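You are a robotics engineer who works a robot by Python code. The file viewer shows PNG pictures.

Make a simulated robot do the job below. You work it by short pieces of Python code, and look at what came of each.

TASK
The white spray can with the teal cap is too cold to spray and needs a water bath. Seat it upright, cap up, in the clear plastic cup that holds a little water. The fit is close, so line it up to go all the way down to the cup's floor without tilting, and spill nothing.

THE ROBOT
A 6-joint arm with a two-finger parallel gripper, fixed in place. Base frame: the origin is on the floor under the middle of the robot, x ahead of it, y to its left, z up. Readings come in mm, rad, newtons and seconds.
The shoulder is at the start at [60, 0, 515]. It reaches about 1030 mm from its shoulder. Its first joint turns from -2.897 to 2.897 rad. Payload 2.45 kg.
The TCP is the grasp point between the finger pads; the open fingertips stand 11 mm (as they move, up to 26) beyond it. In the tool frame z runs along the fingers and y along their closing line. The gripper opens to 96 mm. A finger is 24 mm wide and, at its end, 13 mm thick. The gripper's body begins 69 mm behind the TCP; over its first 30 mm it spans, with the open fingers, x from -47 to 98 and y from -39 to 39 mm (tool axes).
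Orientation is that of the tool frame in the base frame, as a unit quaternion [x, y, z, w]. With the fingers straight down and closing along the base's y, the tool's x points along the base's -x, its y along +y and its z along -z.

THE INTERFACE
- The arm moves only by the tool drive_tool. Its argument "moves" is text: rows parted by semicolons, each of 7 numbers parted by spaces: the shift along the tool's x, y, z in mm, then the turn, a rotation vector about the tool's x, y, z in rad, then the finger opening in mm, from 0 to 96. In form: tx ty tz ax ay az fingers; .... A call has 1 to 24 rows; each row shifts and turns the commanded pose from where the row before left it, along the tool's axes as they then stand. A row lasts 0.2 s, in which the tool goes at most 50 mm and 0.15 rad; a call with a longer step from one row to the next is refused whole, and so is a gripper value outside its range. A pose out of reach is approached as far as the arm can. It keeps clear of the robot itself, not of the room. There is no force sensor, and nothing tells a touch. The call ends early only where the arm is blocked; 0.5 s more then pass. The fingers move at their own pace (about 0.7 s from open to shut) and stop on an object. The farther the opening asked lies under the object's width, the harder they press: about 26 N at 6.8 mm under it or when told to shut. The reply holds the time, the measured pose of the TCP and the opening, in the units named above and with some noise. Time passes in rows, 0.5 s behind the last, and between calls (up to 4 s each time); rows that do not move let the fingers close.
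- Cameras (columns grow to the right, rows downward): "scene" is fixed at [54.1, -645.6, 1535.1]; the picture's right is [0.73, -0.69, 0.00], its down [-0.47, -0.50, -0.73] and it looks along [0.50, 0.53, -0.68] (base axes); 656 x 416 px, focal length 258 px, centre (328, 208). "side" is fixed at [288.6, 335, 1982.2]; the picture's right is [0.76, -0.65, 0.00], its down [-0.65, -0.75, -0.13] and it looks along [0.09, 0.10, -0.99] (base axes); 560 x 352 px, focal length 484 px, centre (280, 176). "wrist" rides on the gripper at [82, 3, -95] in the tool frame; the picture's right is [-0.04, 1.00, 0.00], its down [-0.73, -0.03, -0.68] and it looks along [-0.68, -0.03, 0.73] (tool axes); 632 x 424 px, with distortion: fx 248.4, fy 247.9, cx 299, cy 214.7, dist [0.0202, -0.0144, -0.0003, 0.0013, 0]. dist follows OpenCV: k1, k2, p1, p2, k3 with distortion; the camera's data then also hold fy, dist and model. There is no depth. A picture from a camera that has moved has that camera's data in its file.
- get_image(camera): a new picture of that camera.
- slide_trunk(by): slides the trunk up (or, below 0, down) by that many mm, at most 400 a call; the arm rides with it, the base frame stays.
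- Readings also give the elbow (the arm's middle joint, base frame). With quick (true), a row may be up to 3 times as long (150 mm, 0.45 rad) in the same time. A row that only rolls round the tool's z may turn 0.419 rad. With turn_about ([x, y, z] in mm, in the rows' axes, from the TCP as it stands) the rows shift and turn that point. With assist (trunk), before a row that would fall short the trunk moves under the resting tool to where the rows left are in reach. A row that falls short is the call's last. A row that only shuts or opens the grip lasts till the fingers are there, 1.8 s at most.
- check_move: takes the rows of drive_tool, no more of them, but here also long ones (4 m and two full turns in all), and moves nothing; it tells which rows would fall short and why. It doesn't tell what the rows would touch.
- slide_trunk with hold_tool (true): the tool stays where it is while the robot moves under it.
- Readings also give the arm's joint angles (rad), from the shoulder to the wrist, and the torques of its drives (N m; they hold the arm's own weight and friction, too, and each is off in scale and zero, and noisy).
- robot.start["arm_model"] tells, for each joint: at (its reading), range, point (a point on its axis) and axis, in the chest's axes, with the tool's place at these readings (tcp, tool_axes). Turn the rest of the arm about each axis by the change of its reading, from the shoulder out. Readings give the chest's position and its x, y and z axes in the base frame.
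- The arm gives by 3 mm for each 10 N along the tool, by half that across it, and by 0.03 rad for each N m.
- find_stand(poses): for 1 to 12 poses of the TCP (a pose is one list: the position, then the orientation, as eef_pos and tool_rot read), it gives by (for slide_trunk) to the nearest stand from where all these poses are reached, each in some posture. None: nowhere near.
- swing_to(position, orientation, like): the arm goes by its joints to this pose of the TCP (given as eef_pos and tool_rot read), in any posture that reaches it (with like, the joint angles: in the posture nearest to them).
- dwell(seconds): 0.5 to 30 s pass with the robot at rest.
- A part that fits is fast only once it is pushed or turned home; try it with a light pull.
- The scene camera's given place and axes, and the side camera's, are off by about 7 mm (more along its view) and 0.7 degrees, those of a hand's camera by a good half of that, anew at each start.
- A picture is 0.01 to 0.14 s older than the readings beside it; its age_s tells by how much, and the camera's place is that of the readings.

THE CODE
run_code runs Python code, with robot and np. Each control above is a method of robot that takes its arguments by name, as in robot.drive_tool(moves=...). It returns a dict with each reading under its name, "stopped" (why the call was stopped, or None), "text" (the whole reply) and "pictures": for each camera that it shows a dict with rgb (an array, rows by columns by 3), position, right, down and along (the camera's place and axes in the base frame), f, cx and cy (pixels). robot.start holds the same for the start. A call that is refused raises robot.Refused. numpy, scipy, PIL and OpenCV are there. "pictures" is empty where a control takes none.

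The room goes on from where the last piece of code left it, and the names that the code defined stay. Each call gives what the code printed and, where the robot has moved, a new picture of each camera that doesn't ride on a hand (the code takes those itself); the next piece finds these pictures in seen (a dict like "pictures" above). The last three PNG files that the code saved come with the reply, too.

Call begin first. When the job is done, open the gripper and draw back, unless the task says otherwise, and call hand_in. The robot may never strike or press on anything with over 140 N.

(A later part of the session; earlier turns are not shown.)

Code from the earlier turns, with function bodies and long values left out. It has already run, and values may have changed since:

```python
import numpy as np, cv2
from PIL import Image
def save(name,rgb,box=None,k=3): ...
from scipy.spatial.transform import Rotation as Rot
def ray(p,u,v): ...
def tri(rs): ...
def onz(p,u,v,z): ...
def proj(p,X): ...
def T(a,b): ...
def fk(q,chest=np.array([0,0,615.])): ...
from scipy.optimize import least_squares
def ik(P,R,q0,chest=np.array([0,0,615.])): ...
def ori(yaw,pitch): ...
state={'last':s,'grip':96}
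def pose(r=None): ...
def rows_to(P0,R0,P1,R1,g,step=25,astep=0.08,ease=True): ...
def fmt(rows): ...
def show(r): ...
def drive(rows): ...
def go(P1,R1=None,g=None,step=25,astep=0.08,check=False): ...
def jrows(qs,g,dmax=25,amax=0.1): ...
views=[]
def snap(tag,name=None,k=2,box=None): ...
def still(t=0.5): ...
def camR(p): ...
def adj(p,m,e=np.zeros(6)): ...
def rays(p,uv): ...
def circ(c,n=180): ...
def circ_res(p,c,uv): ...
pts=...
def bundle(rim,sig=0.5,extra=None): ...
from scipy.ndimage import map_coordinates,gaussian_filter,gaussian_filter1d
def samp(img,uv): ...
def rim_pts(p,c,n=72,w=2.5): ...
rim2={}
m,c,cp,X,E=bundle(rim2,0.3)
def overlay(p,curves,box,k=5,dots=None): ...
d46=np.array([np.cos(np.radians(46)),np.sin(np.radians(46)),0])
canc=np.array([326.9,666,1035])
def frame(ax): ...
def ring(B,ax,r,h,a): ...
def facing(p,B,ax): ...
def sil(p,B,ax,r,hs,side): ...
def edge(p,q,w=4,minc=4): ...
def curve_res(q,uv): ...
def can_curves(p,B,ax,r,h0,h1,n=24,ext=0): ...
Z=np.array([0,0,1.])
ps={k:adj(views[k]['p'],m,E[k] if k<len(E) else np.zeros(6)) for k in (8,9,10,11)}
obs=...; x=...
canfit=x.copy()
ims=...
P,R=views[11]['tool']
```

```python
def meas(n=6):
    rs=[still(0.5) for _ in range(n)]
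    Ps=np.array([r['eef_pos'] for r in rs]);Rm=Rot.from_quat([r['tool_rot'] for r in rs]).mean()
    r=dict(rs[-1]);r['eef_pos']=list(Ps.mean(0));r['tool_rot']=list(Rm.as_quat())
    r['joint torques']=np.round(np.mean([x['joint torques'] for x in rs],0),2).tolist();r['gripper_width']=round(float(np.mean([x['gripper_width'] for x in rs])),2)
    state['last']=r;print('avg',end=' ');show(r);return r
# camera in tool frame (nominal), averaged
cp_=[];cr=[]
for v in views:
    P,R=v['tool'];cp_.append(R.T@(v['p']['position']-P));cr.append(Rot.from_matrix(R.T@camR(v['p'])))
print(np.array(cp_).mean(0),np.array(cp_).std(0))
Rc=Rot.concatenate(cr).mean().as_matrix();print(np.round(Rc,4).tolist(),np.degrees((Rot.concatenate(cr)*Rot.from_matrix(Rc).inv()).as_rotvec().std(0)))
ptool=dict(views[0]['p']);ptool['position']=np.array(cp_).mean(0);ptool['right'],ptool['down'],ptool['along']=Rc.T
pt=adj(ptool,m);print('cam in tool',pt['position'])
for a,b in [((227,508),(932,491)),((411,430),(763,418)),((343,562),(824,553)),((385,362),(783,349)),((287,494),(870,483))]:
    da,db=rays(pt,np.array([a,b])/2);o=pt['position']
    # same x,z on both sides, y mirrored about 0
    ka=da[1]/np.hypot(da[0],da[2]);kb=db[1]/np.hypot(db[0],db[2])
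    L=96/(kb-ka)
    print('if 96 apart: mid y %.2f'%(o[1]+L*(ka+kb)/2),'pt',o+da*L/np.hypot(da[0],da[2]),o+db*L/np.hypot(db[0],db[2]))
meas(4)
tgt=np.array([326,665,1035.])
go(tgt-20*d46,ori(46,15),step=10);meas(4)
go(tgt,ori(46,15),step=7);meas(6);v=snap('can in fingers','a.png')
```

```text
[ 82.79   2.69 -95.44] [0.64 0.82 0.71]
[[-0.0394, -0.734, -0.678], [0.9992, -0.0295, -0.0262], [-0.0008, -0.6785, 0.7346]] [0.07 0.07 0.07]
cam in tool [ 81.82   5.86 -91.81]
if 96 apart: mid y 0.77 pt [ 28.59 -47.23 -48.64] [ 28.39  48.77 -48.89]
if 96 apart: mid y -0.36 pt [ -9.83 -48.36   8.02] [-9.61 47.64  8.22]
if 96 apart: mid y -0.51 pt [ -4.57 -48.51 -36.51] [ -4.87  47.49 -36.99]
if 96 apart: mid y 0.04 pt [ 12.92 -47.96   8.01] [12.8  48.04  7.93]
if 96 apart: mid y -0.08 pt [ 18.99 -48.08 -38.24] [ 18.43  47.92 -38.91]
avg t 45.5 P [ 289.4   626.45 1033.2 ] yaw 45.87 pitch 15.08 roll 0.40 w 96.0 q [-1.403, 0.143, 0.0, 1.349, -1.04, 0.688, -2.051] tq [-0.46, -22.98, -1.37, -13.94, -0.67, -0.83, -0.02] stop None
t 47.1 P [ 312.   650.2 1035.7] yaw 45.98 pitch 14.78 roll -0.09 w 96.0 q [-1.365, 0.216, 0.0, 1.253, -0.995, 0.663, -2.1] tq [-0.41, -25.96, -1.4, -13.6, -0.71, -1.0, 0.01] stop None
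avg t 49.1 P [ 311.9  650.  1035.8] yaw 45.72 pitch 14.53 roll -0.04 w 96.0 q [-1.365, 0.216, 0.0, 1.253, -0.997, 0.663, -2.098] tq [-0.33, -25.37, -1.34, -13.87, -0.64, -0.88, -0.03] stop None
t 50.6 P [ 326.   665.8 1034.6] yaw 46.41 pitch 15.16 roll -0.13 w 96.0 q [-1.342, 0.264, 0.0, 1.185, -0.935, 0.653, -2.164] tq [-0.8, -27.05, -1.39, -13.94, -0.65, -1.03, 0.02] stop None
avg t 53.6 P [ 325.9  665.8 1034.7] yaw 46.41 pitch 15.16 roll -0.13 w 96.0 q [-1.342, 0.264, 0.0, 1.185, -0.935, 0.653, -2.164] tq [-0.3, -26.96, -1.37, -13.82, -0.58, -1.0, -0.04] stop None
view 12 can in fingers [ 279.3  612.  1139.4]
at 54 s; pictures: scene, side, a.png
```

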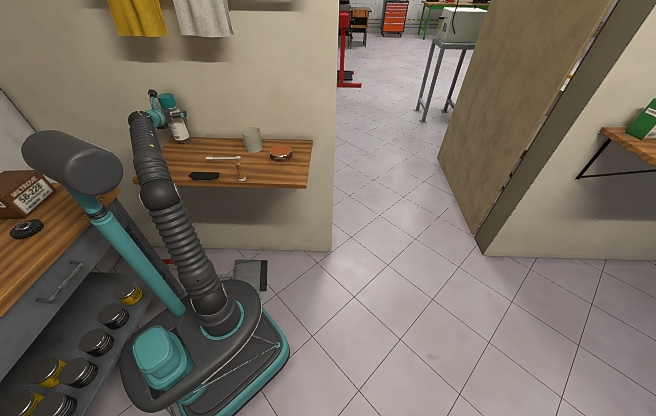

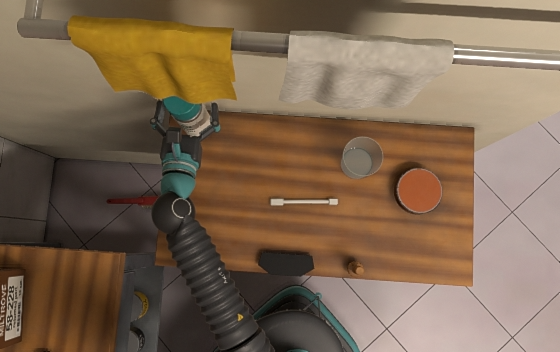

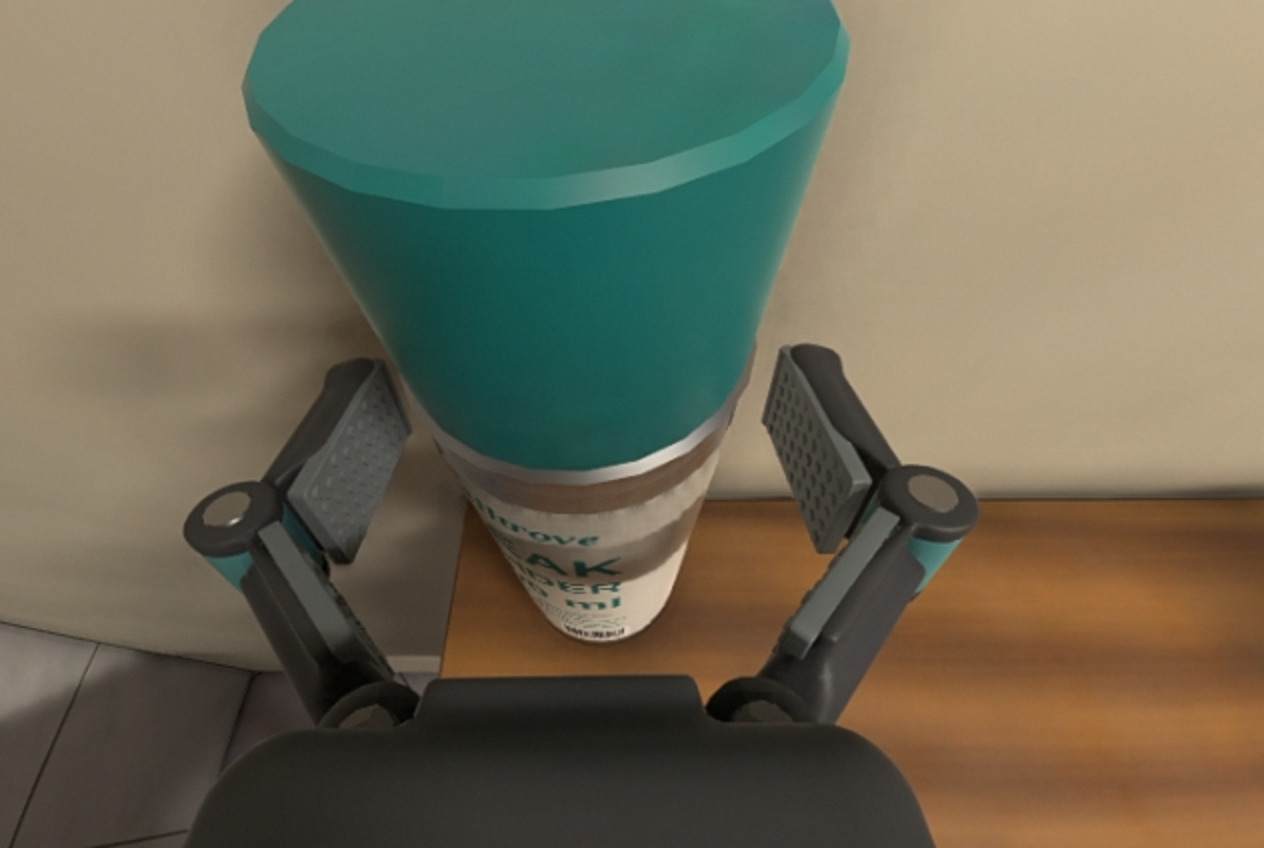

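```python
rC,h0,h1=canfit[2:]
def fit_inhand(rgb,x0,name=None,w0=5,skip=(),fixax=None):
    # x: point on the axis at the base (tool frame, 3) + axis tilt (2)
    p=dict(pt);p['rgb']=rgb
    ax0=ori(0,15).T@Z
    def un(x):
        ax=Rot.from_rotvec([0,x[3],0]).apply(Rot.from_rotvec(ori(0,15).T@np.array([x[4],0,0])).apply(ax0))
        return x[:3],ax
    x=np.array(x0,float)
    for it in range(3):
        B,ax=un(x);cu=can_curves(p,B,ax,rC,h0,h1,n=40)
        obs={n_:edge(p,proj(p,C),w0 if it==0 else 2.) for n_,C in cu.items() if n_ not in skip}
        def f(x):
            B,ax=un(x);cu=can_curves(p,B,ax,rC,h0,h1,n=60,ext=.15)
            return np.concatenate([curve_res(proj(p,cu[n_]),obs[n_]) for n_ in obs])
        o=least_squares(f,x,loss='soft_l1',f_scale=.3,x_scale=[1,1,1,.01,.01]);x=o.x
    B,ax=un(x);Rl=ori(0,15)
    print('level frame (fwd,left,up): base',Rl@B,'at 135:',Rl@(B+135*ax),'axis deg',np.degrees((Rl@ax)[:2]),'rms %.2f'%np.std(o.fun),{k:len(v) for k,v in obs.items()})
    if name: Image.fromarray(overlay(p,list(can_curves(p,B,ax,rC,h0,h1).values())+[ring(B,ax,rC,0,np.linspace(0,6.28,40))],(190,190,410,350),6)).save(name)
    return x,B,ax
x0=np.r_[ori(0,15).T@np.array([0,0,-135.]),0,0]
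xh,B,ax=fit_inhand(views[12]['p']['rgb'],x0,'a.png')
```

```text
level frame (fwd,left,up): base [  -0.83   -0.35 -134.75] at 135: [-0.94 -0.25  0.25] axis deg [-0.05  0.05] rms 0.36 {'L': 40, 'R': 40, 'top': 40, 'bot': 40}
at 54 s; pictures: a.png
```

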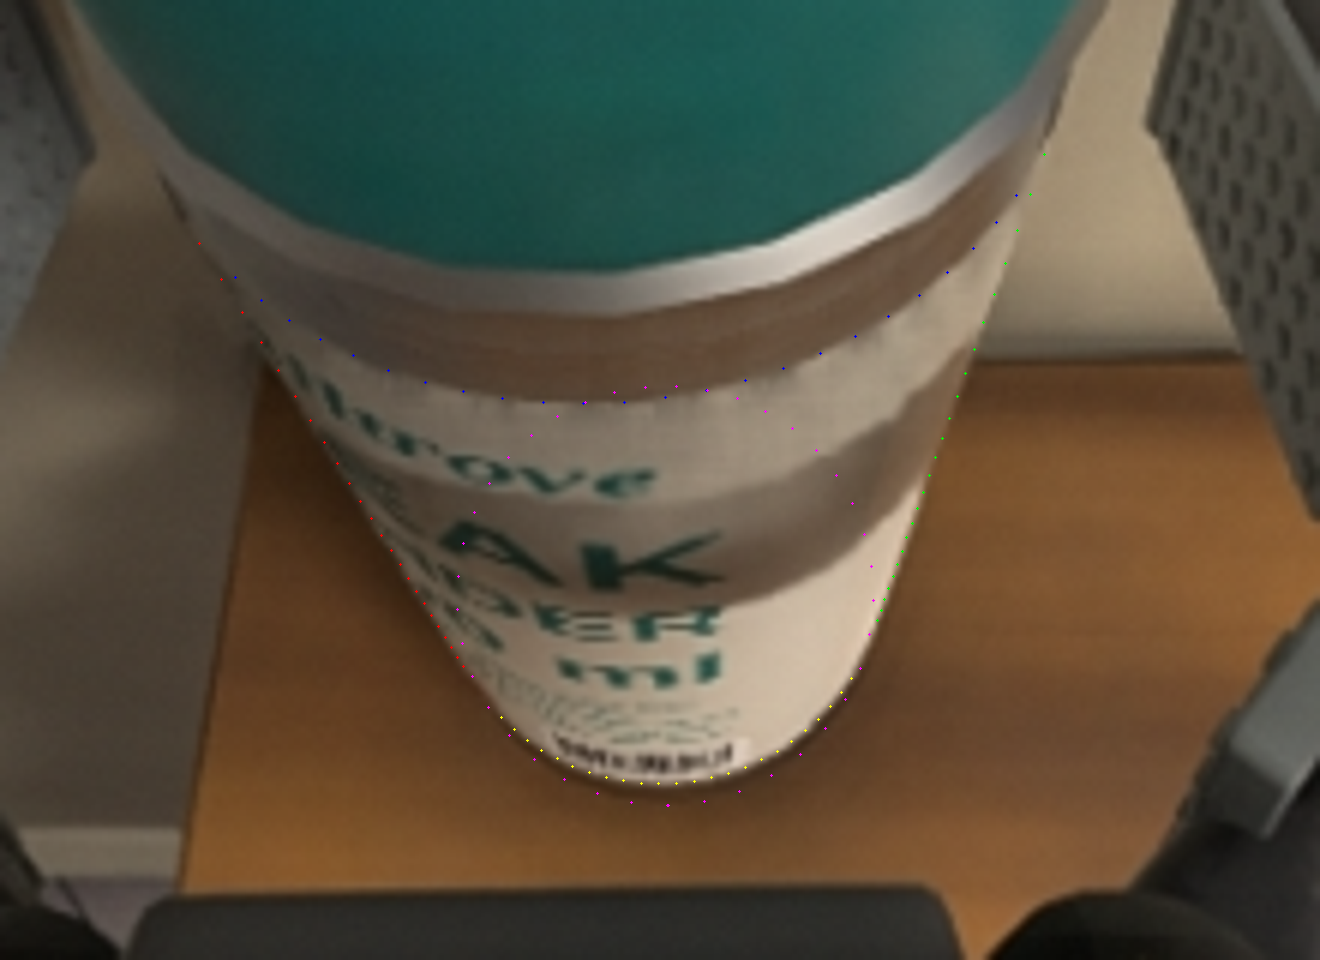

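```python
def grip(ws):
    state['grip']=ws[-1]
    return drive([np.r_[np.zeros(6),w] for w in ws])
grip([84,76,72,68,64,60,55,50,50]);still(1);show(state['last'])
v=snap('gripped','b.png')
xh,B,ax=fit_inhand(v['p']['rgb'],xh,'a.png')
```

```text
t 56.4 P [ 325.8  665.4 1035.5] yaw 46.41 pitch 15.16 roll -0.13 w 64.9 q [-1.342, 0.265, 0.0, 1.182, -0.93, 0.654, -2.171] tq [-1.37, -25.84, -1.4, -13.04, -0.42, -1.0, -0.05] stop None
t 57.4 P [ 325.8  665.4 1035.5] yaw 46.41 pitch 15.16 roll -0.13 w 64.9 q [-1.342, 0.265, 0.0, 1.182, -0.93, 0.654, -2.171] tq [-1.33, -25.55, -1.37, -12.97, -0.36, -1.03, -0.04] stop None
view 13 gripped [ 279.6  612.5 1139. ]
level frame (fwd,left,up): base [  -0.8     0.37 -135.41] at 135: [-1.23  0.7  -0.41] axis deg [-0.18  0.14] rms 0.38 {'L': 40, 'R': 40, 'top': 40, 'bot': 40}
at 57 s; pictures: scene, side, b.png, a.png
```

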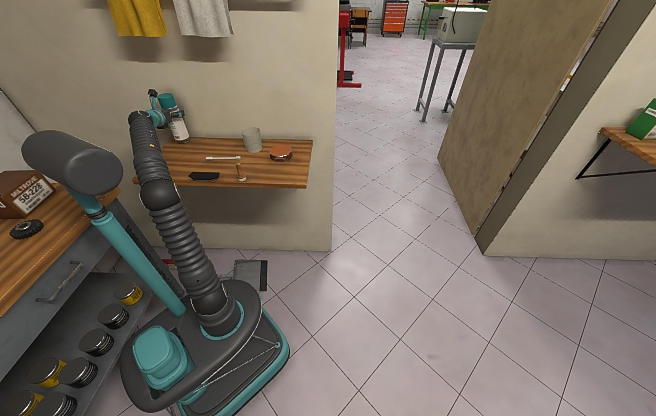

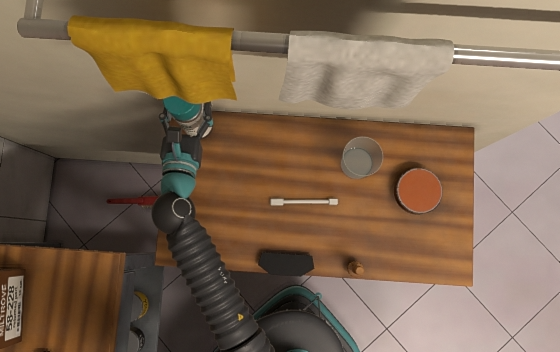

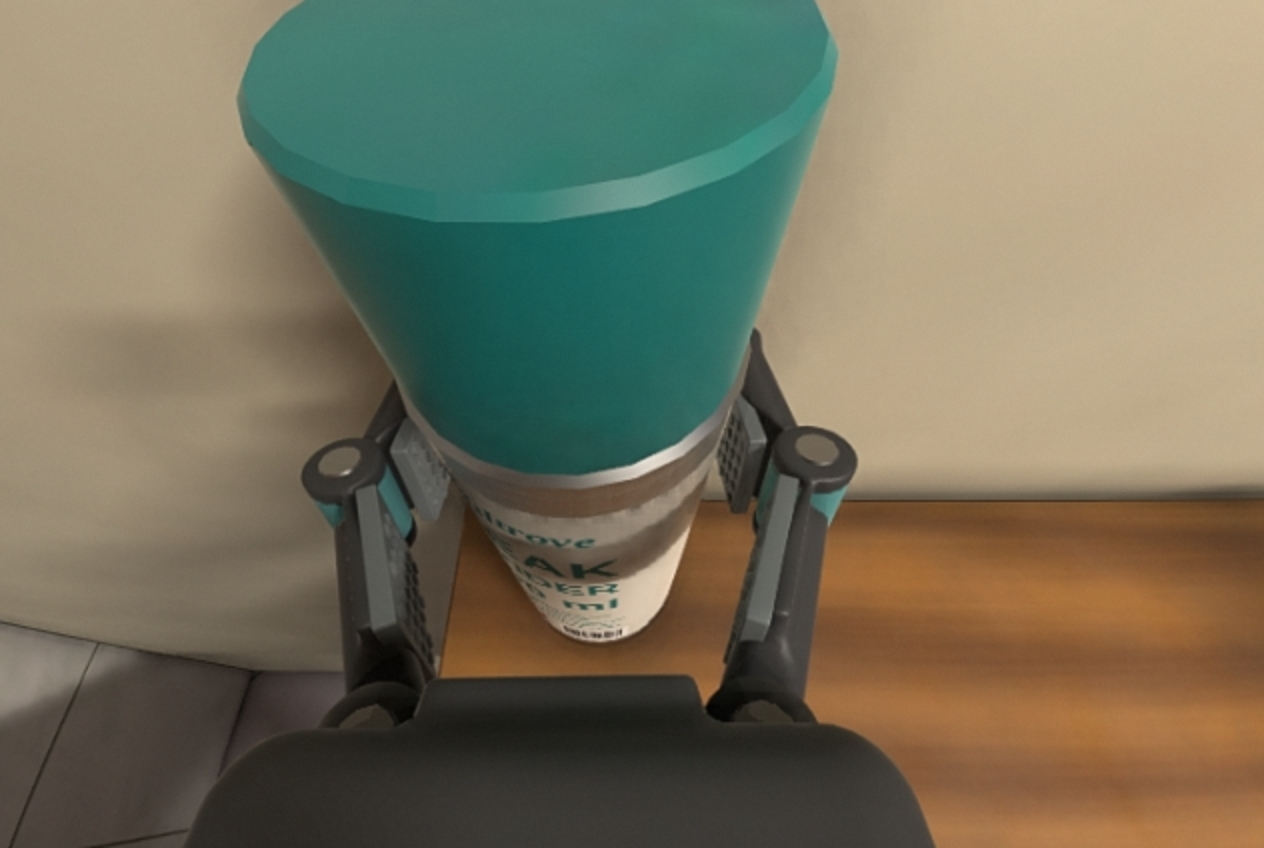

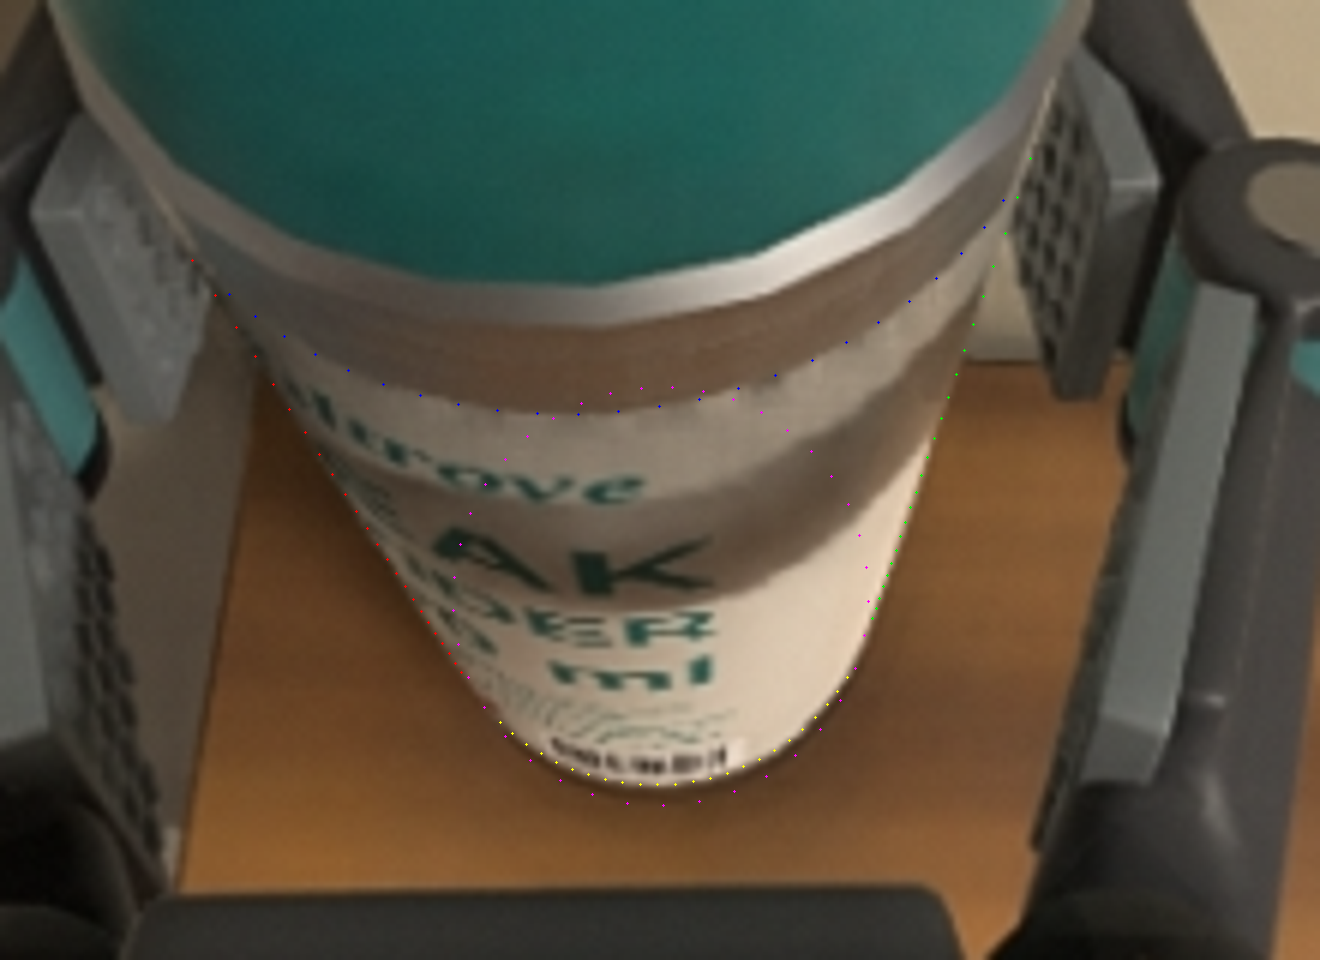

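```python
P,R=pose();Pgrasp=P.copy()
go(P+np.array([0,0,12])-4*d46,R,step=4)
P,R=pose()
go(P+np.array([0,0,30])-30*d46,R,step=10);still(1);show(state['last'])
v=snap('lifted','b.png')
xh,B,ax=fit_inhand(v['p']['rgb'],xh,'a.png')
```

```text
t 58.9 P [ 322.7  662.4 1046.8] yaw 46.36 pitch 15.14 roll 0.06 w 64.9 q [-1.346, 0.262, 0.0, 1.155, -0.906, 0.677, -2.204] tq [-0.67, -30.16, -1.34, -16.11, -1.02, -1.52, -0.05] stop None
t 60.7 P [ 304.7  639.6 1076.3] yaw 46.48 pitch 15.19 roll -0.06 w 64.9 q [-1.375, 0.216, 0.0, 1.136, -0.874, 0.74, -2.251] tq [-0.44, -27.97, -1.36, -15.49, -0.94, -1.62, -0.05] stop None
t 61.7 P [ 304.8  639.8 1075.9] yaw 46.48 pitch 15.19 roll -0.06 w 64.9 q [-1.375, 0.216, 0.0, 1.136, -0.876, 0.738, -2.251] tq [-0.4, -28.25, -1.54, -15.76, -1.04, -1.65, -0.04] stop None
view 14 lifted [ 257.7  588.5 1181.8]
level frame (fwd,left,up): base [  -0.7     0.32 -136.17] at 135: [-0.96  0.65 -1.18] axis deg [-0.11  0.14] rms 0.51 {'L': 40, 'R': 40, 'top': 40, 'bot': 40}
at 62 s; pictures: scene, side, b.png, a.png
```

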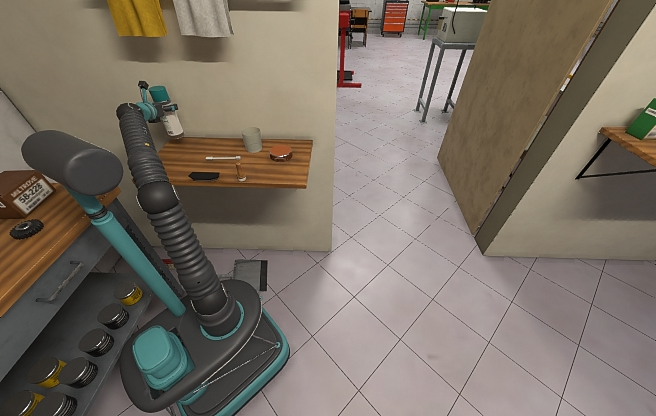

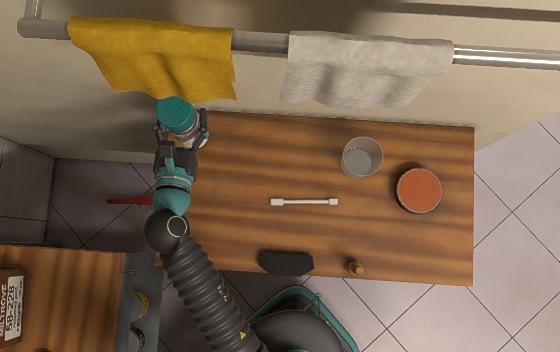

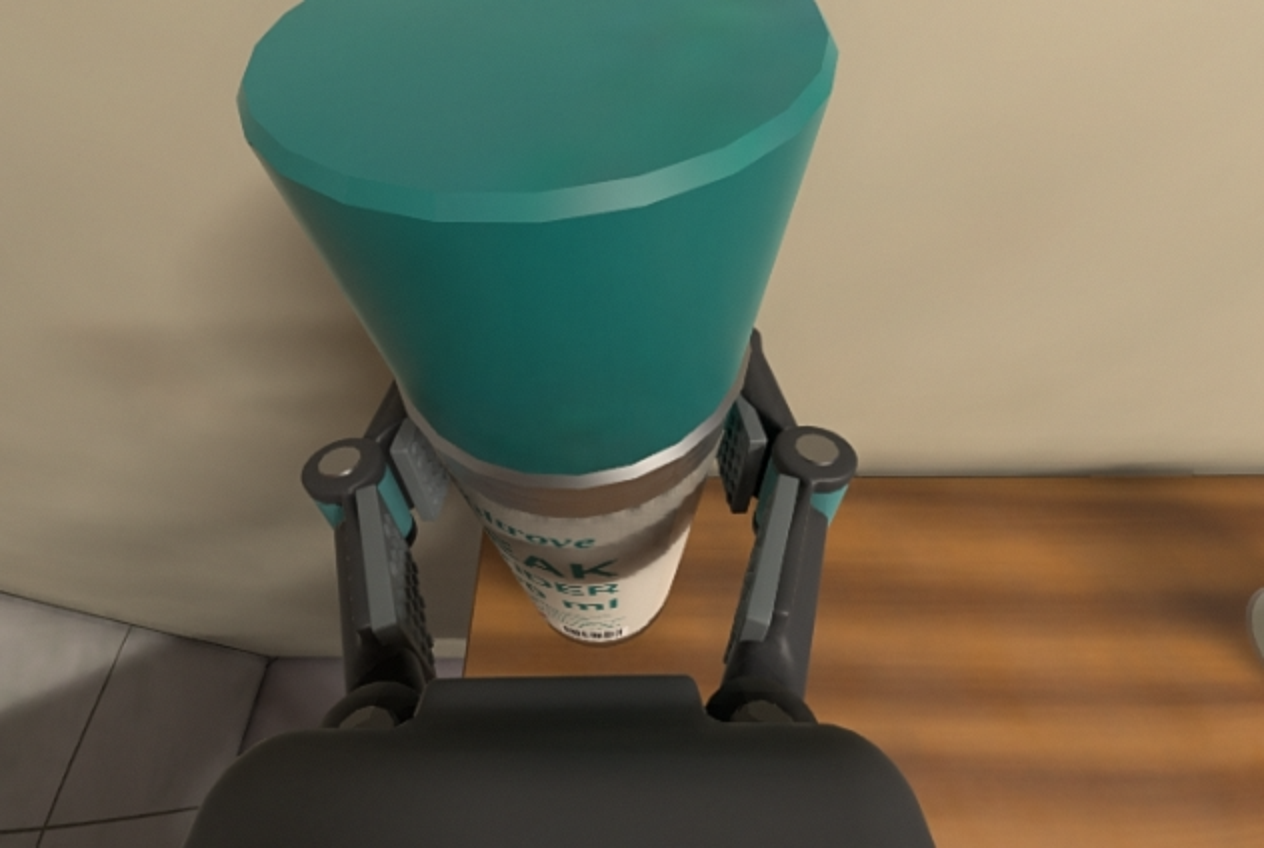

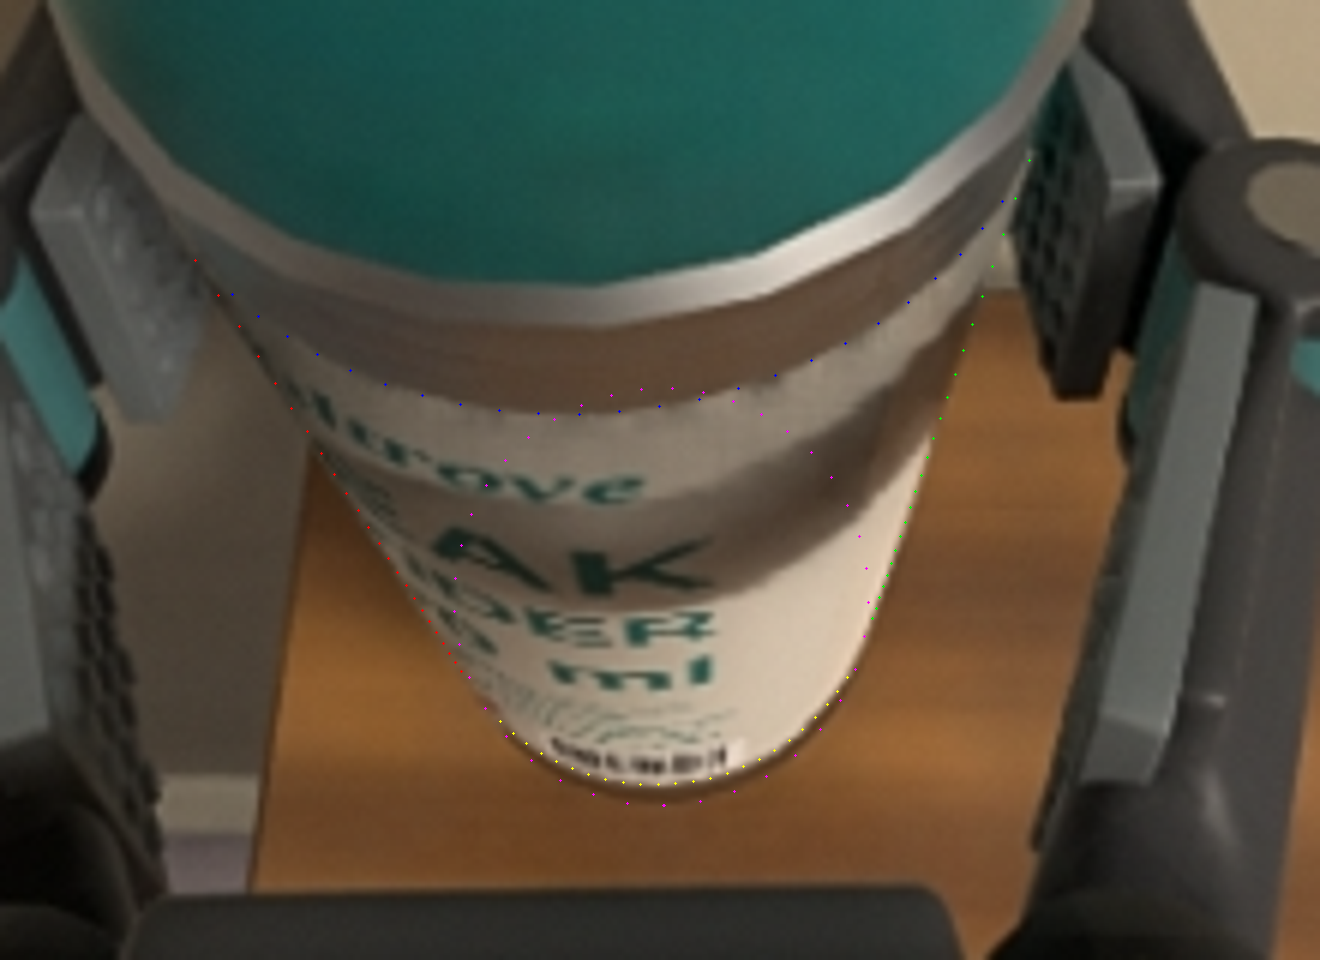

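```python
go([300,620,1155],ori(44,15.1),step=18)
go([420,480,1155],ori(33,15.1),step=20)
cupc=np.array([c[0],c[1],0])
go([c[0]+0.7,c[1],1155],ori(20,15.1),step=20);still(1);show(state['last'])
v=snap('over cup','b.png')
xh,B,ax=fit_inhand(v['p']['rgb'],xh,None)
P,R=pose();print('base world',P+R@B,'axis',np.degrees((R@ax)[:2]))
p=adj(v['p'],m)
Image.fromarray(overlay(p,[circ(c,60)],(220,230,380,350),8)).save('a.png')
```

```text
t 63.6 P [ 297.6  620.1 1156.7] yaw 44.07 pitch 15.03 roll -0.12 w 50.0 q [-1.395, 0.284, 0.0, 0.813, -0.766, 0.953, -2.445] tq [-0.32, -25.97, -1.44, -11.86, -0.69, -1.44, 0.03] stop None
t 66.7 P [ 420.3  479.4 1154.4] yaw 33.34 pitch 15.15 roll -0.12 w 50.0 q [-1.105, 0.061, 0.0, 1.117, -0.712, 0.834, -2.464] tq [-0.39, -18.79, -1.32, -12.5, -0.61, -1.33, -0.01] stop None
t 69.4 P [ 537.6  362.  1155.3] yaw 19.35 pitch 15.20 roll 0.20 w 50.0 q [-0.81, 0.052, 0.0, 1.121, -0.651, 0.806, -2.525] tq [-0.95, -18.95, -1.21, -12.62, -0.54, -1.33, 0.03] stop None
t 70.4 P [ 537.3  362.2 1155.3] yaw 19.54 pitch 15.01 roll 0.05 w 50.0 q [-0.812, 0.052, 0.0, 1.121, -0.653, 0.806, -2.524] tq [-0.45, -18.65, -1.29, -12.83, -0.47, -1.4, -0.03] stop None
view 15 over cup [ 472.1  335.5 1259.9]
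level frame (fwd,left,up): base [  -4.07    0.95 -141.03] at 135: [-0.71  1.04 -6.07] axis deg [1.43 0.04] rms 1.07 {'L': 20, 'R': 30, 'top': 35, 'bot': 12}
base world [ 533.16  361.6  1014.27] axis [1.33 0.57]
at 70 s; pictures: scene, side, b.png, a.png
```

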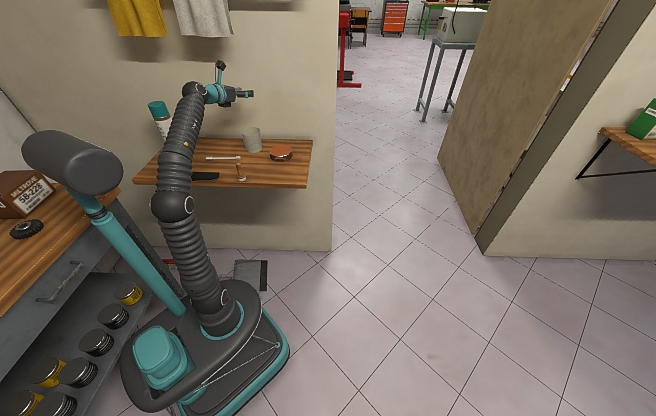

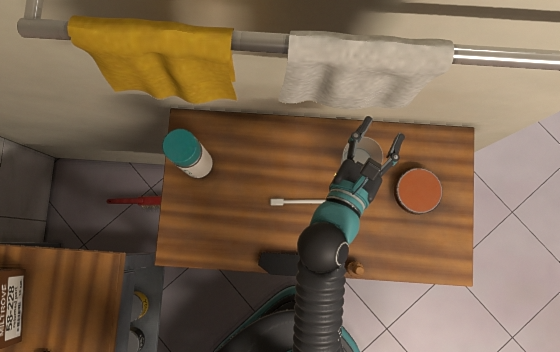

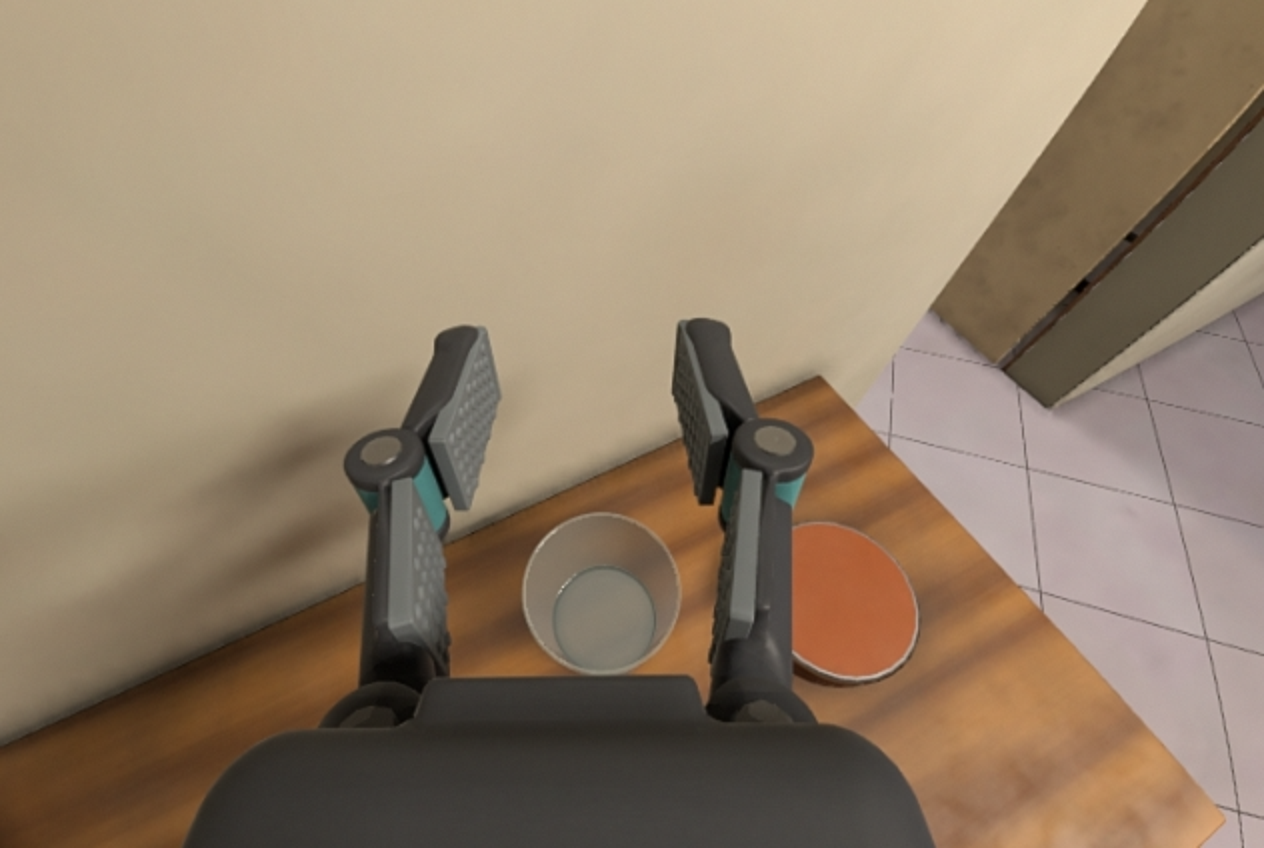

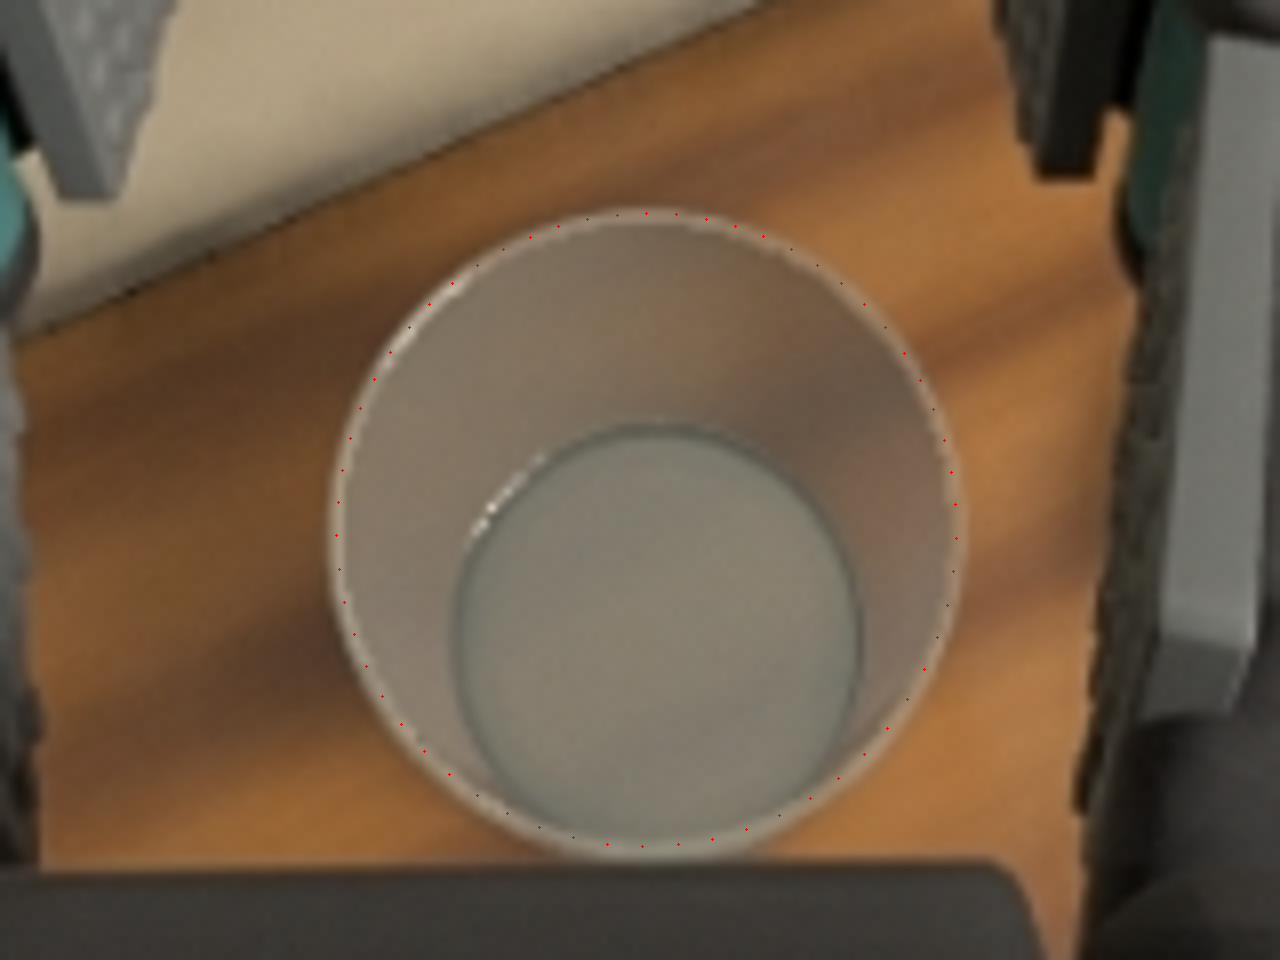

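```python
print(state['last']['text'])
sd2=seen['side'];sc2=seen['scene']
save('a.png',sd2['rgb'],(140,90,260,210),7)
go([420,420,1150],ori(30,15),g=96)
go([290,470,1135],ori(40,15));still();snap('can2 right','b.png')
go([200,520,1120],ori(46,10));still();snap('can2 front','c.png')
```

```text
t: 70.4
eef_pos: [537.3, 362.2, 1155.3]
tool_rot: [0.782, 0.135, 0.6, -0.103]
gripper_width: 50.0
joint angles: [-0.812, 0.052, 0.0, 1.121, -0.653, 0.806, -2.524]
joint torques: [-0.45, -18.65, -1.29, -12.83, -0.47, -1.4, -0.03]
elbow: [102.2, 42.9, 1026.8]
trunk travel left (down, up): [-150.0, 0.0]
chest position: [0.7, -0.3, 616.5]
chest axes: [[1.0, 0.0, 0.0], [0.0, 1.0, -0.0002], [0.0, 0.0002, 1.0]]
t 72.3 P [ 421.   420.3 1150.8] yaw 29.80 pitch 15.12 roll 0.26 w 95.9 q [-1.061, -0.061, 0.0, 1.262, -0.742, 0.824, -2.435] tq [0.19, -14.38, -1.24, -13.1, -0.48, -1.24, -0.09] stop None
t 74.3 P [ 295.3  467.6 1135.5] yaw 39.38 pitch 14.80 roll 0.13 w 95.9 q [-1.363, -0.129, 0.0, 1.377, -0.894, 0.88, -2.272] tq [-0.99, -12.7, -1.41, -13.26, -0.65, -1.02, -0.1] stop None
view 16 can2 right [ 242.1  419.7 1240.4]
t 75.1 P [ 295.2  467.5 1135.7] yaw 39.75 pitch 14.81 roll 0.09 w 95.9 q [-1.363, -0.129, 0.0, 1.377, -0.894, 0.88, -2.274] tq [-0.5, -12.61, -1.3, -12.97, -0.74, -1.12, -0.04] stop None
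view 17 can2 front [ 242.1  419.6 1240.4]
at 76 s; pictures: scene, side, a.png, b.png, c.png
```

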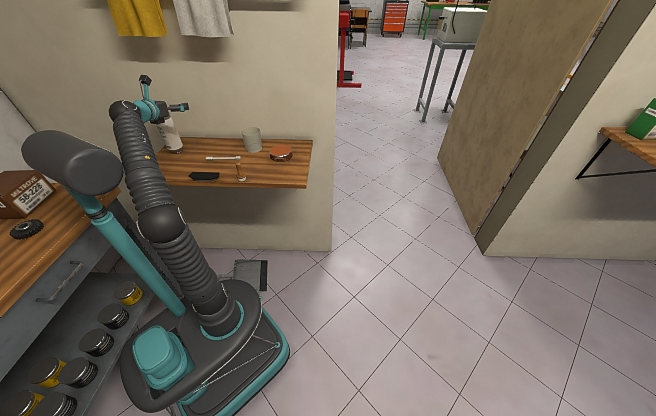

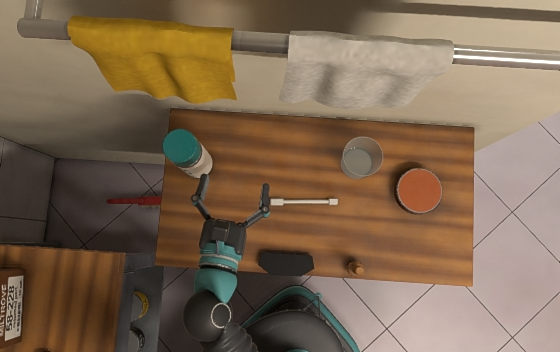

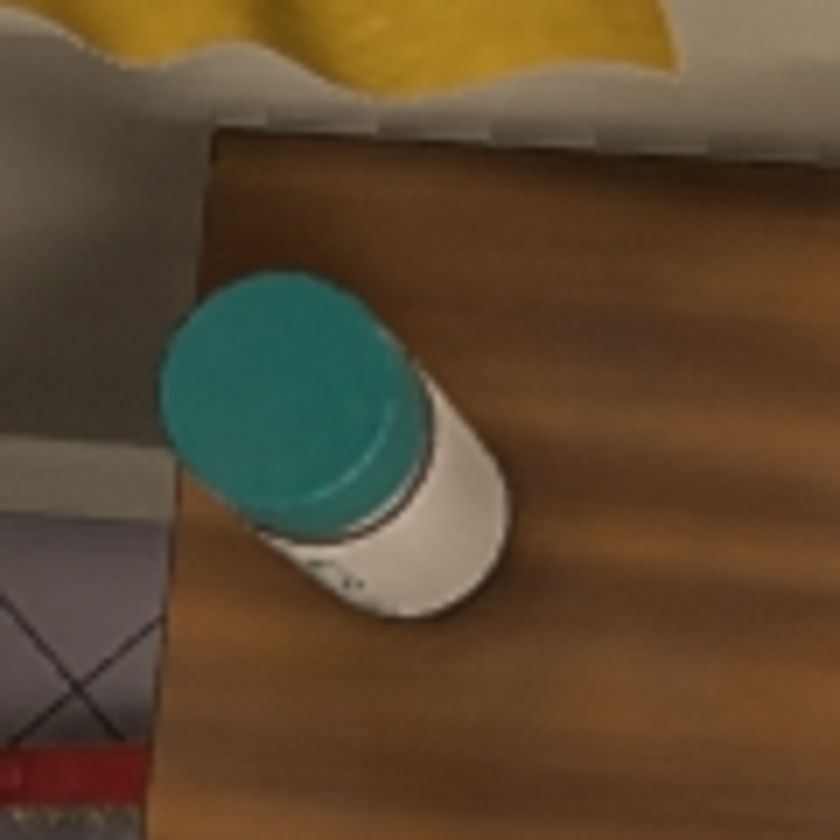

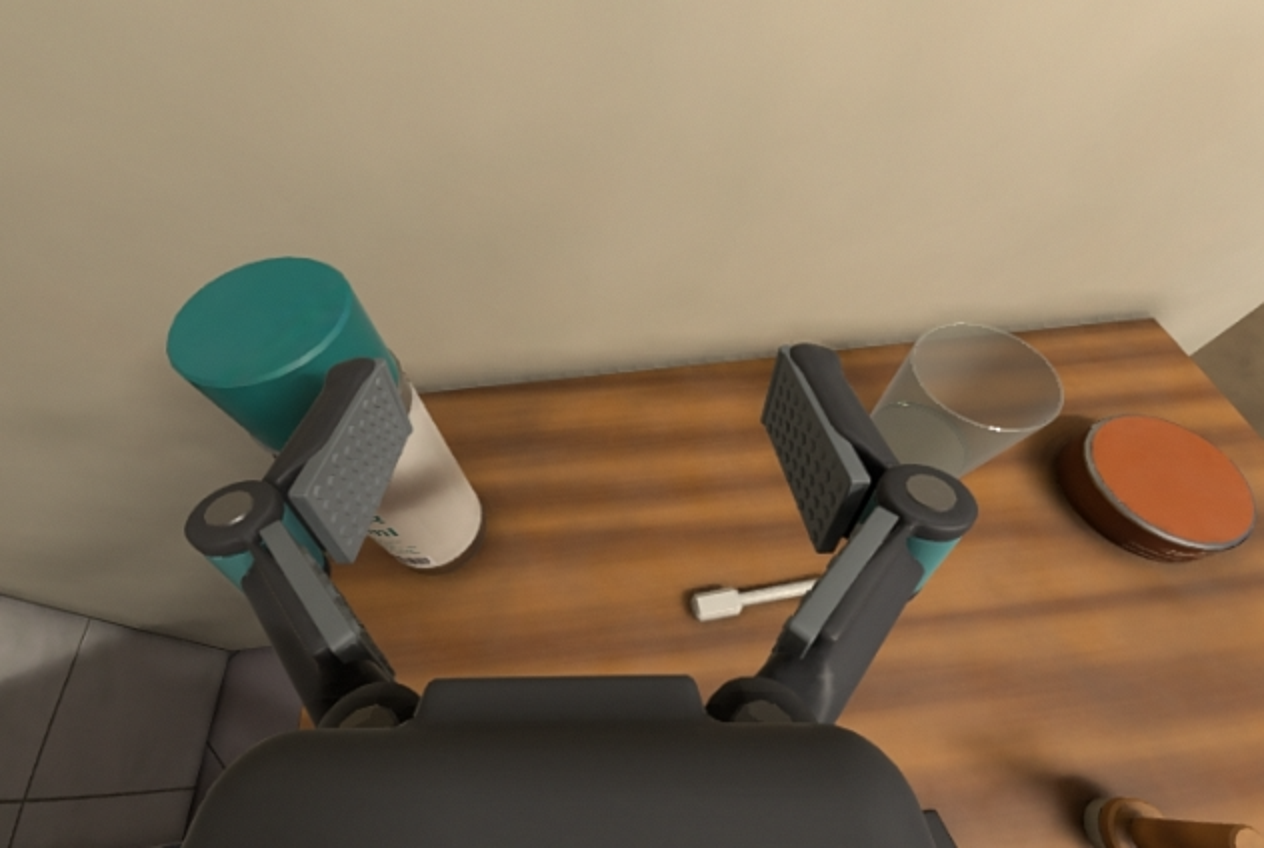

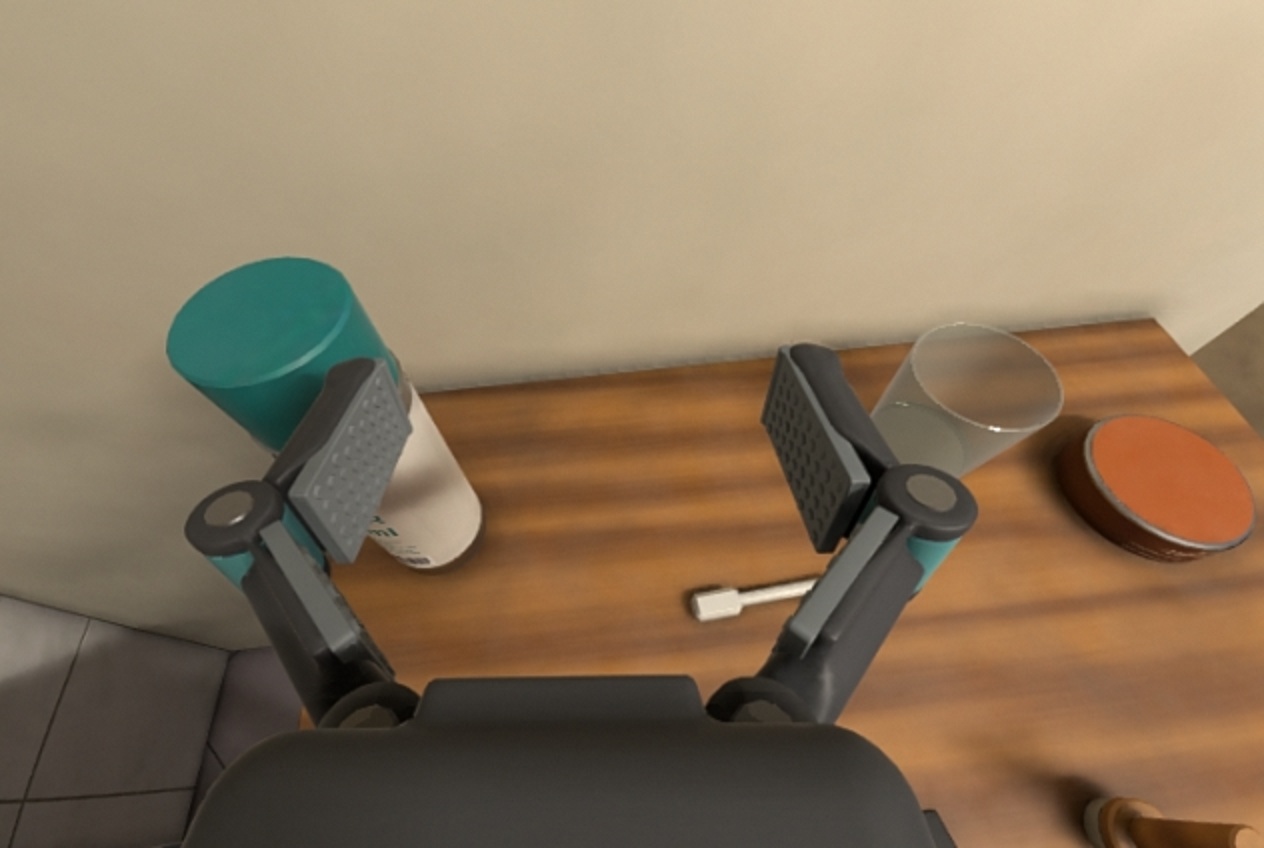

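```python
def drive(rows):
    for i in range(0,len(rows),24):
        r=robot.drive_tool(moves=fmt(rows[i:i+24]));state['last']=r
        if r['stopped'] or 'out of reach' in r['text'] or 'short' in r['text']:
            print(r['text']);show(r);raise RuntimeError('move fell short')
    show(r);return r
go([200,520,1120],ori(46,10),check=True)
p=adj(views[16]['p'],m)
uv=np.array([(290,257),(167,340),(232,386),(349,293)])/2
o=least_squares(lambda x:circ_res(p,np.r_[x,1113.8,31.5],uv),[270,600]);print(o.x,o.fun);can2=o.x
for P,y,pp in [((*can2,1035),46,15),((*can2,1035),55,15),((can2[0]-42,can2[1]-43,1035),46,15),((can2[0]-35,can2[1]-50,1035),55,15),((can2[0]-25,can2[1]-55,1035),65,15),((*can2,1035),65,15)]:
    q,cc=ik(np.array(P,float),ori(y,pp),state['last']['joint angles']);print(np.array(P),y,q,fk(q)[2][3])
```

```text
would fall short: row 1, 2, 3, 4, 5, 6, 7 (row 1: the arm would meet the robot's body; short by 7.0 mm and 0.017 rad; no clear posture reaches the last pose from here; it does with the tool turned by [0.035, 0.035, 0.262] rad about the base axes; with assist the robot looks for a place from which the rows are in reach)
[268.51 596.41] [0.26 0.83 0.18 0.84]
[ 268.51  596.41 1035.  ] 46 [-1.44  0.06  0.    1.44 -1.08  0.71 -2.  ] [  68.75   65.22 1027.79]
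[ 268.51  596.41 1035.  ] 55 [-1.37  0.02  0.    1.49 -0.89  0.52 -2.21] [  69.64   47.69 1030.16]
[ 226.51  553.41 1035.  ] 46 [-1.53 -0.05  0.    1.57 -1.14  0.78 -1.92] [  60.74   18.37 1032.6 ]
[ 233.51  546.41 1035.  ] 55 [-1.43 -0.11  0.    1.63 -0.97  0.56 -2.12] [  58.98   -6.9  1032.95]
[ 243.51  541.41 1035.  ] 65 [-1.31 -0.15  0.    1.67 -0.5   0.36 -2.62] [  54.31  -21.   1032.44]
[ 268.51  596.41 1035.  ] 65 [-1.29 -0.    0.    1.52 -0.44  0.35 -2.69] [  70.68   36.62 1031.26]
at 76 s; pictures: scene, side
```

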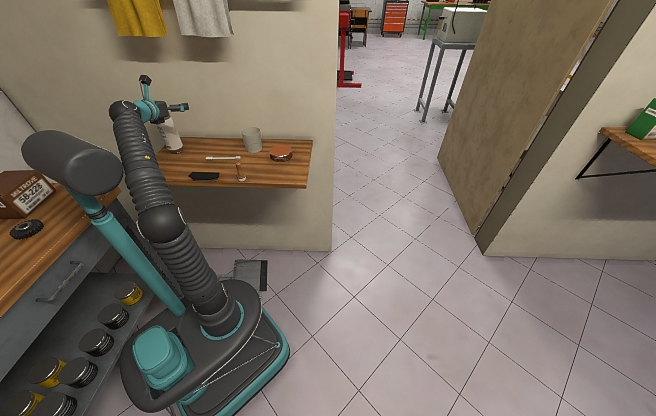

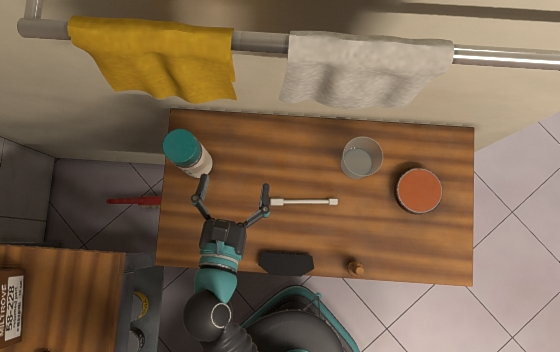

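```python
def gos(P1,R1=None,g=None,step=25,astep=0.08):
    P0,R0=pose()
    if R1 is None:R1=R0
    if g is not None: state['grip']=g
    rows=rows_to(P0,R0,np.array(P1,float),R1,state['grip'],step,astep)
    t=robot.check_move(moves=fmt(rows[:24]))['text']
    if 'every row is in reach' not in t: print(t);raise RuntimeError('not in reach')
    return drive(rows)
gos([310,500,1175],ori(42,15),g=96)
gos([230,556.5,1175],ori(46,15));still();snap('can2 above','a.png')
```

```text
would fall short: row 1 (row 1: the arm would meet the robot's body; short by 6.0 mm and 0.0 rad; another posture of the arm reaches the last pose; with assist the robot looks for a place from which the rows are in reach)
Traceback (most recent call last):
  File "code21", line 10, in <module>
    gos([310,500,1175],ori(42,15),g=96)
    ~~~^^^^^^^^^^^^^^^^^^^^^^^^^^^^^^^^
  File "code21", line 8, in gos
    if 'every row is in reach' not in t: print(t);raise RuntimeError('not in reach')
                                                  ^^^^^^^^^^^^^^^^^^^^^^^^^^^^^^^^^^
RuntimeError: not in reach
at 76 s; pictures: scene, side
```

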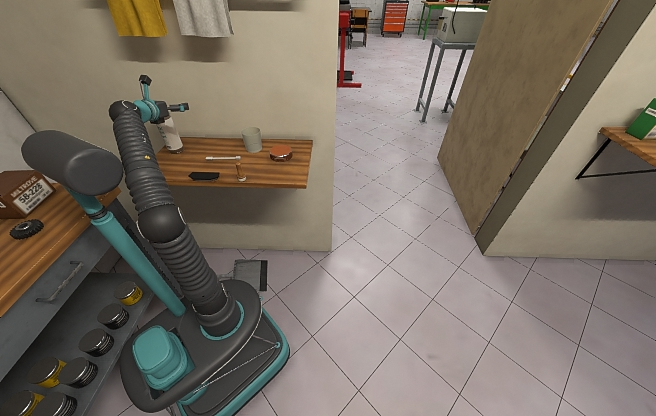

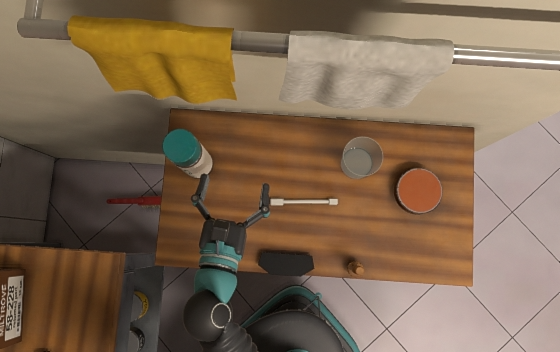

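```python
def chk(wps,step=25):
    P0,R0=pose();rows=[]
    for P,R in wps:
        P=np.array(P,float);rows+=rows_to(P0,R0,P,R,state['grip'],step,0.14,ease=False);P0,R0=P,R
    return len(rows),robot.check_move(moves=fmt(rows[:24]))['text']
for P,y in [([335,460,1150],38),([325,480,1145],40),([340,470,1160],38),([320,455,1140],37)]:
    print(P,chk([(P,ori(y,15))]))
print(chk([([340,470,1160],ori(38,15)),([310,530,1180],ori(44,15)),([230,556.5,1180],ori(46,15)),([230,556.5,1032],ori(46,15)),([270,598,1032],ori(46,15))],45))
```

```text
[335, 460, 1150] (2, 'every row is in reach')
[325, 480, 1145] (2, 'every row is in reach')
[340, 470, 1160] (3, 'every row is in reach')
[320, 455, 1140] (2, 'every row is in reach')
(12, 'every row is in reach')
at 76 s; pictures: scene, side
```

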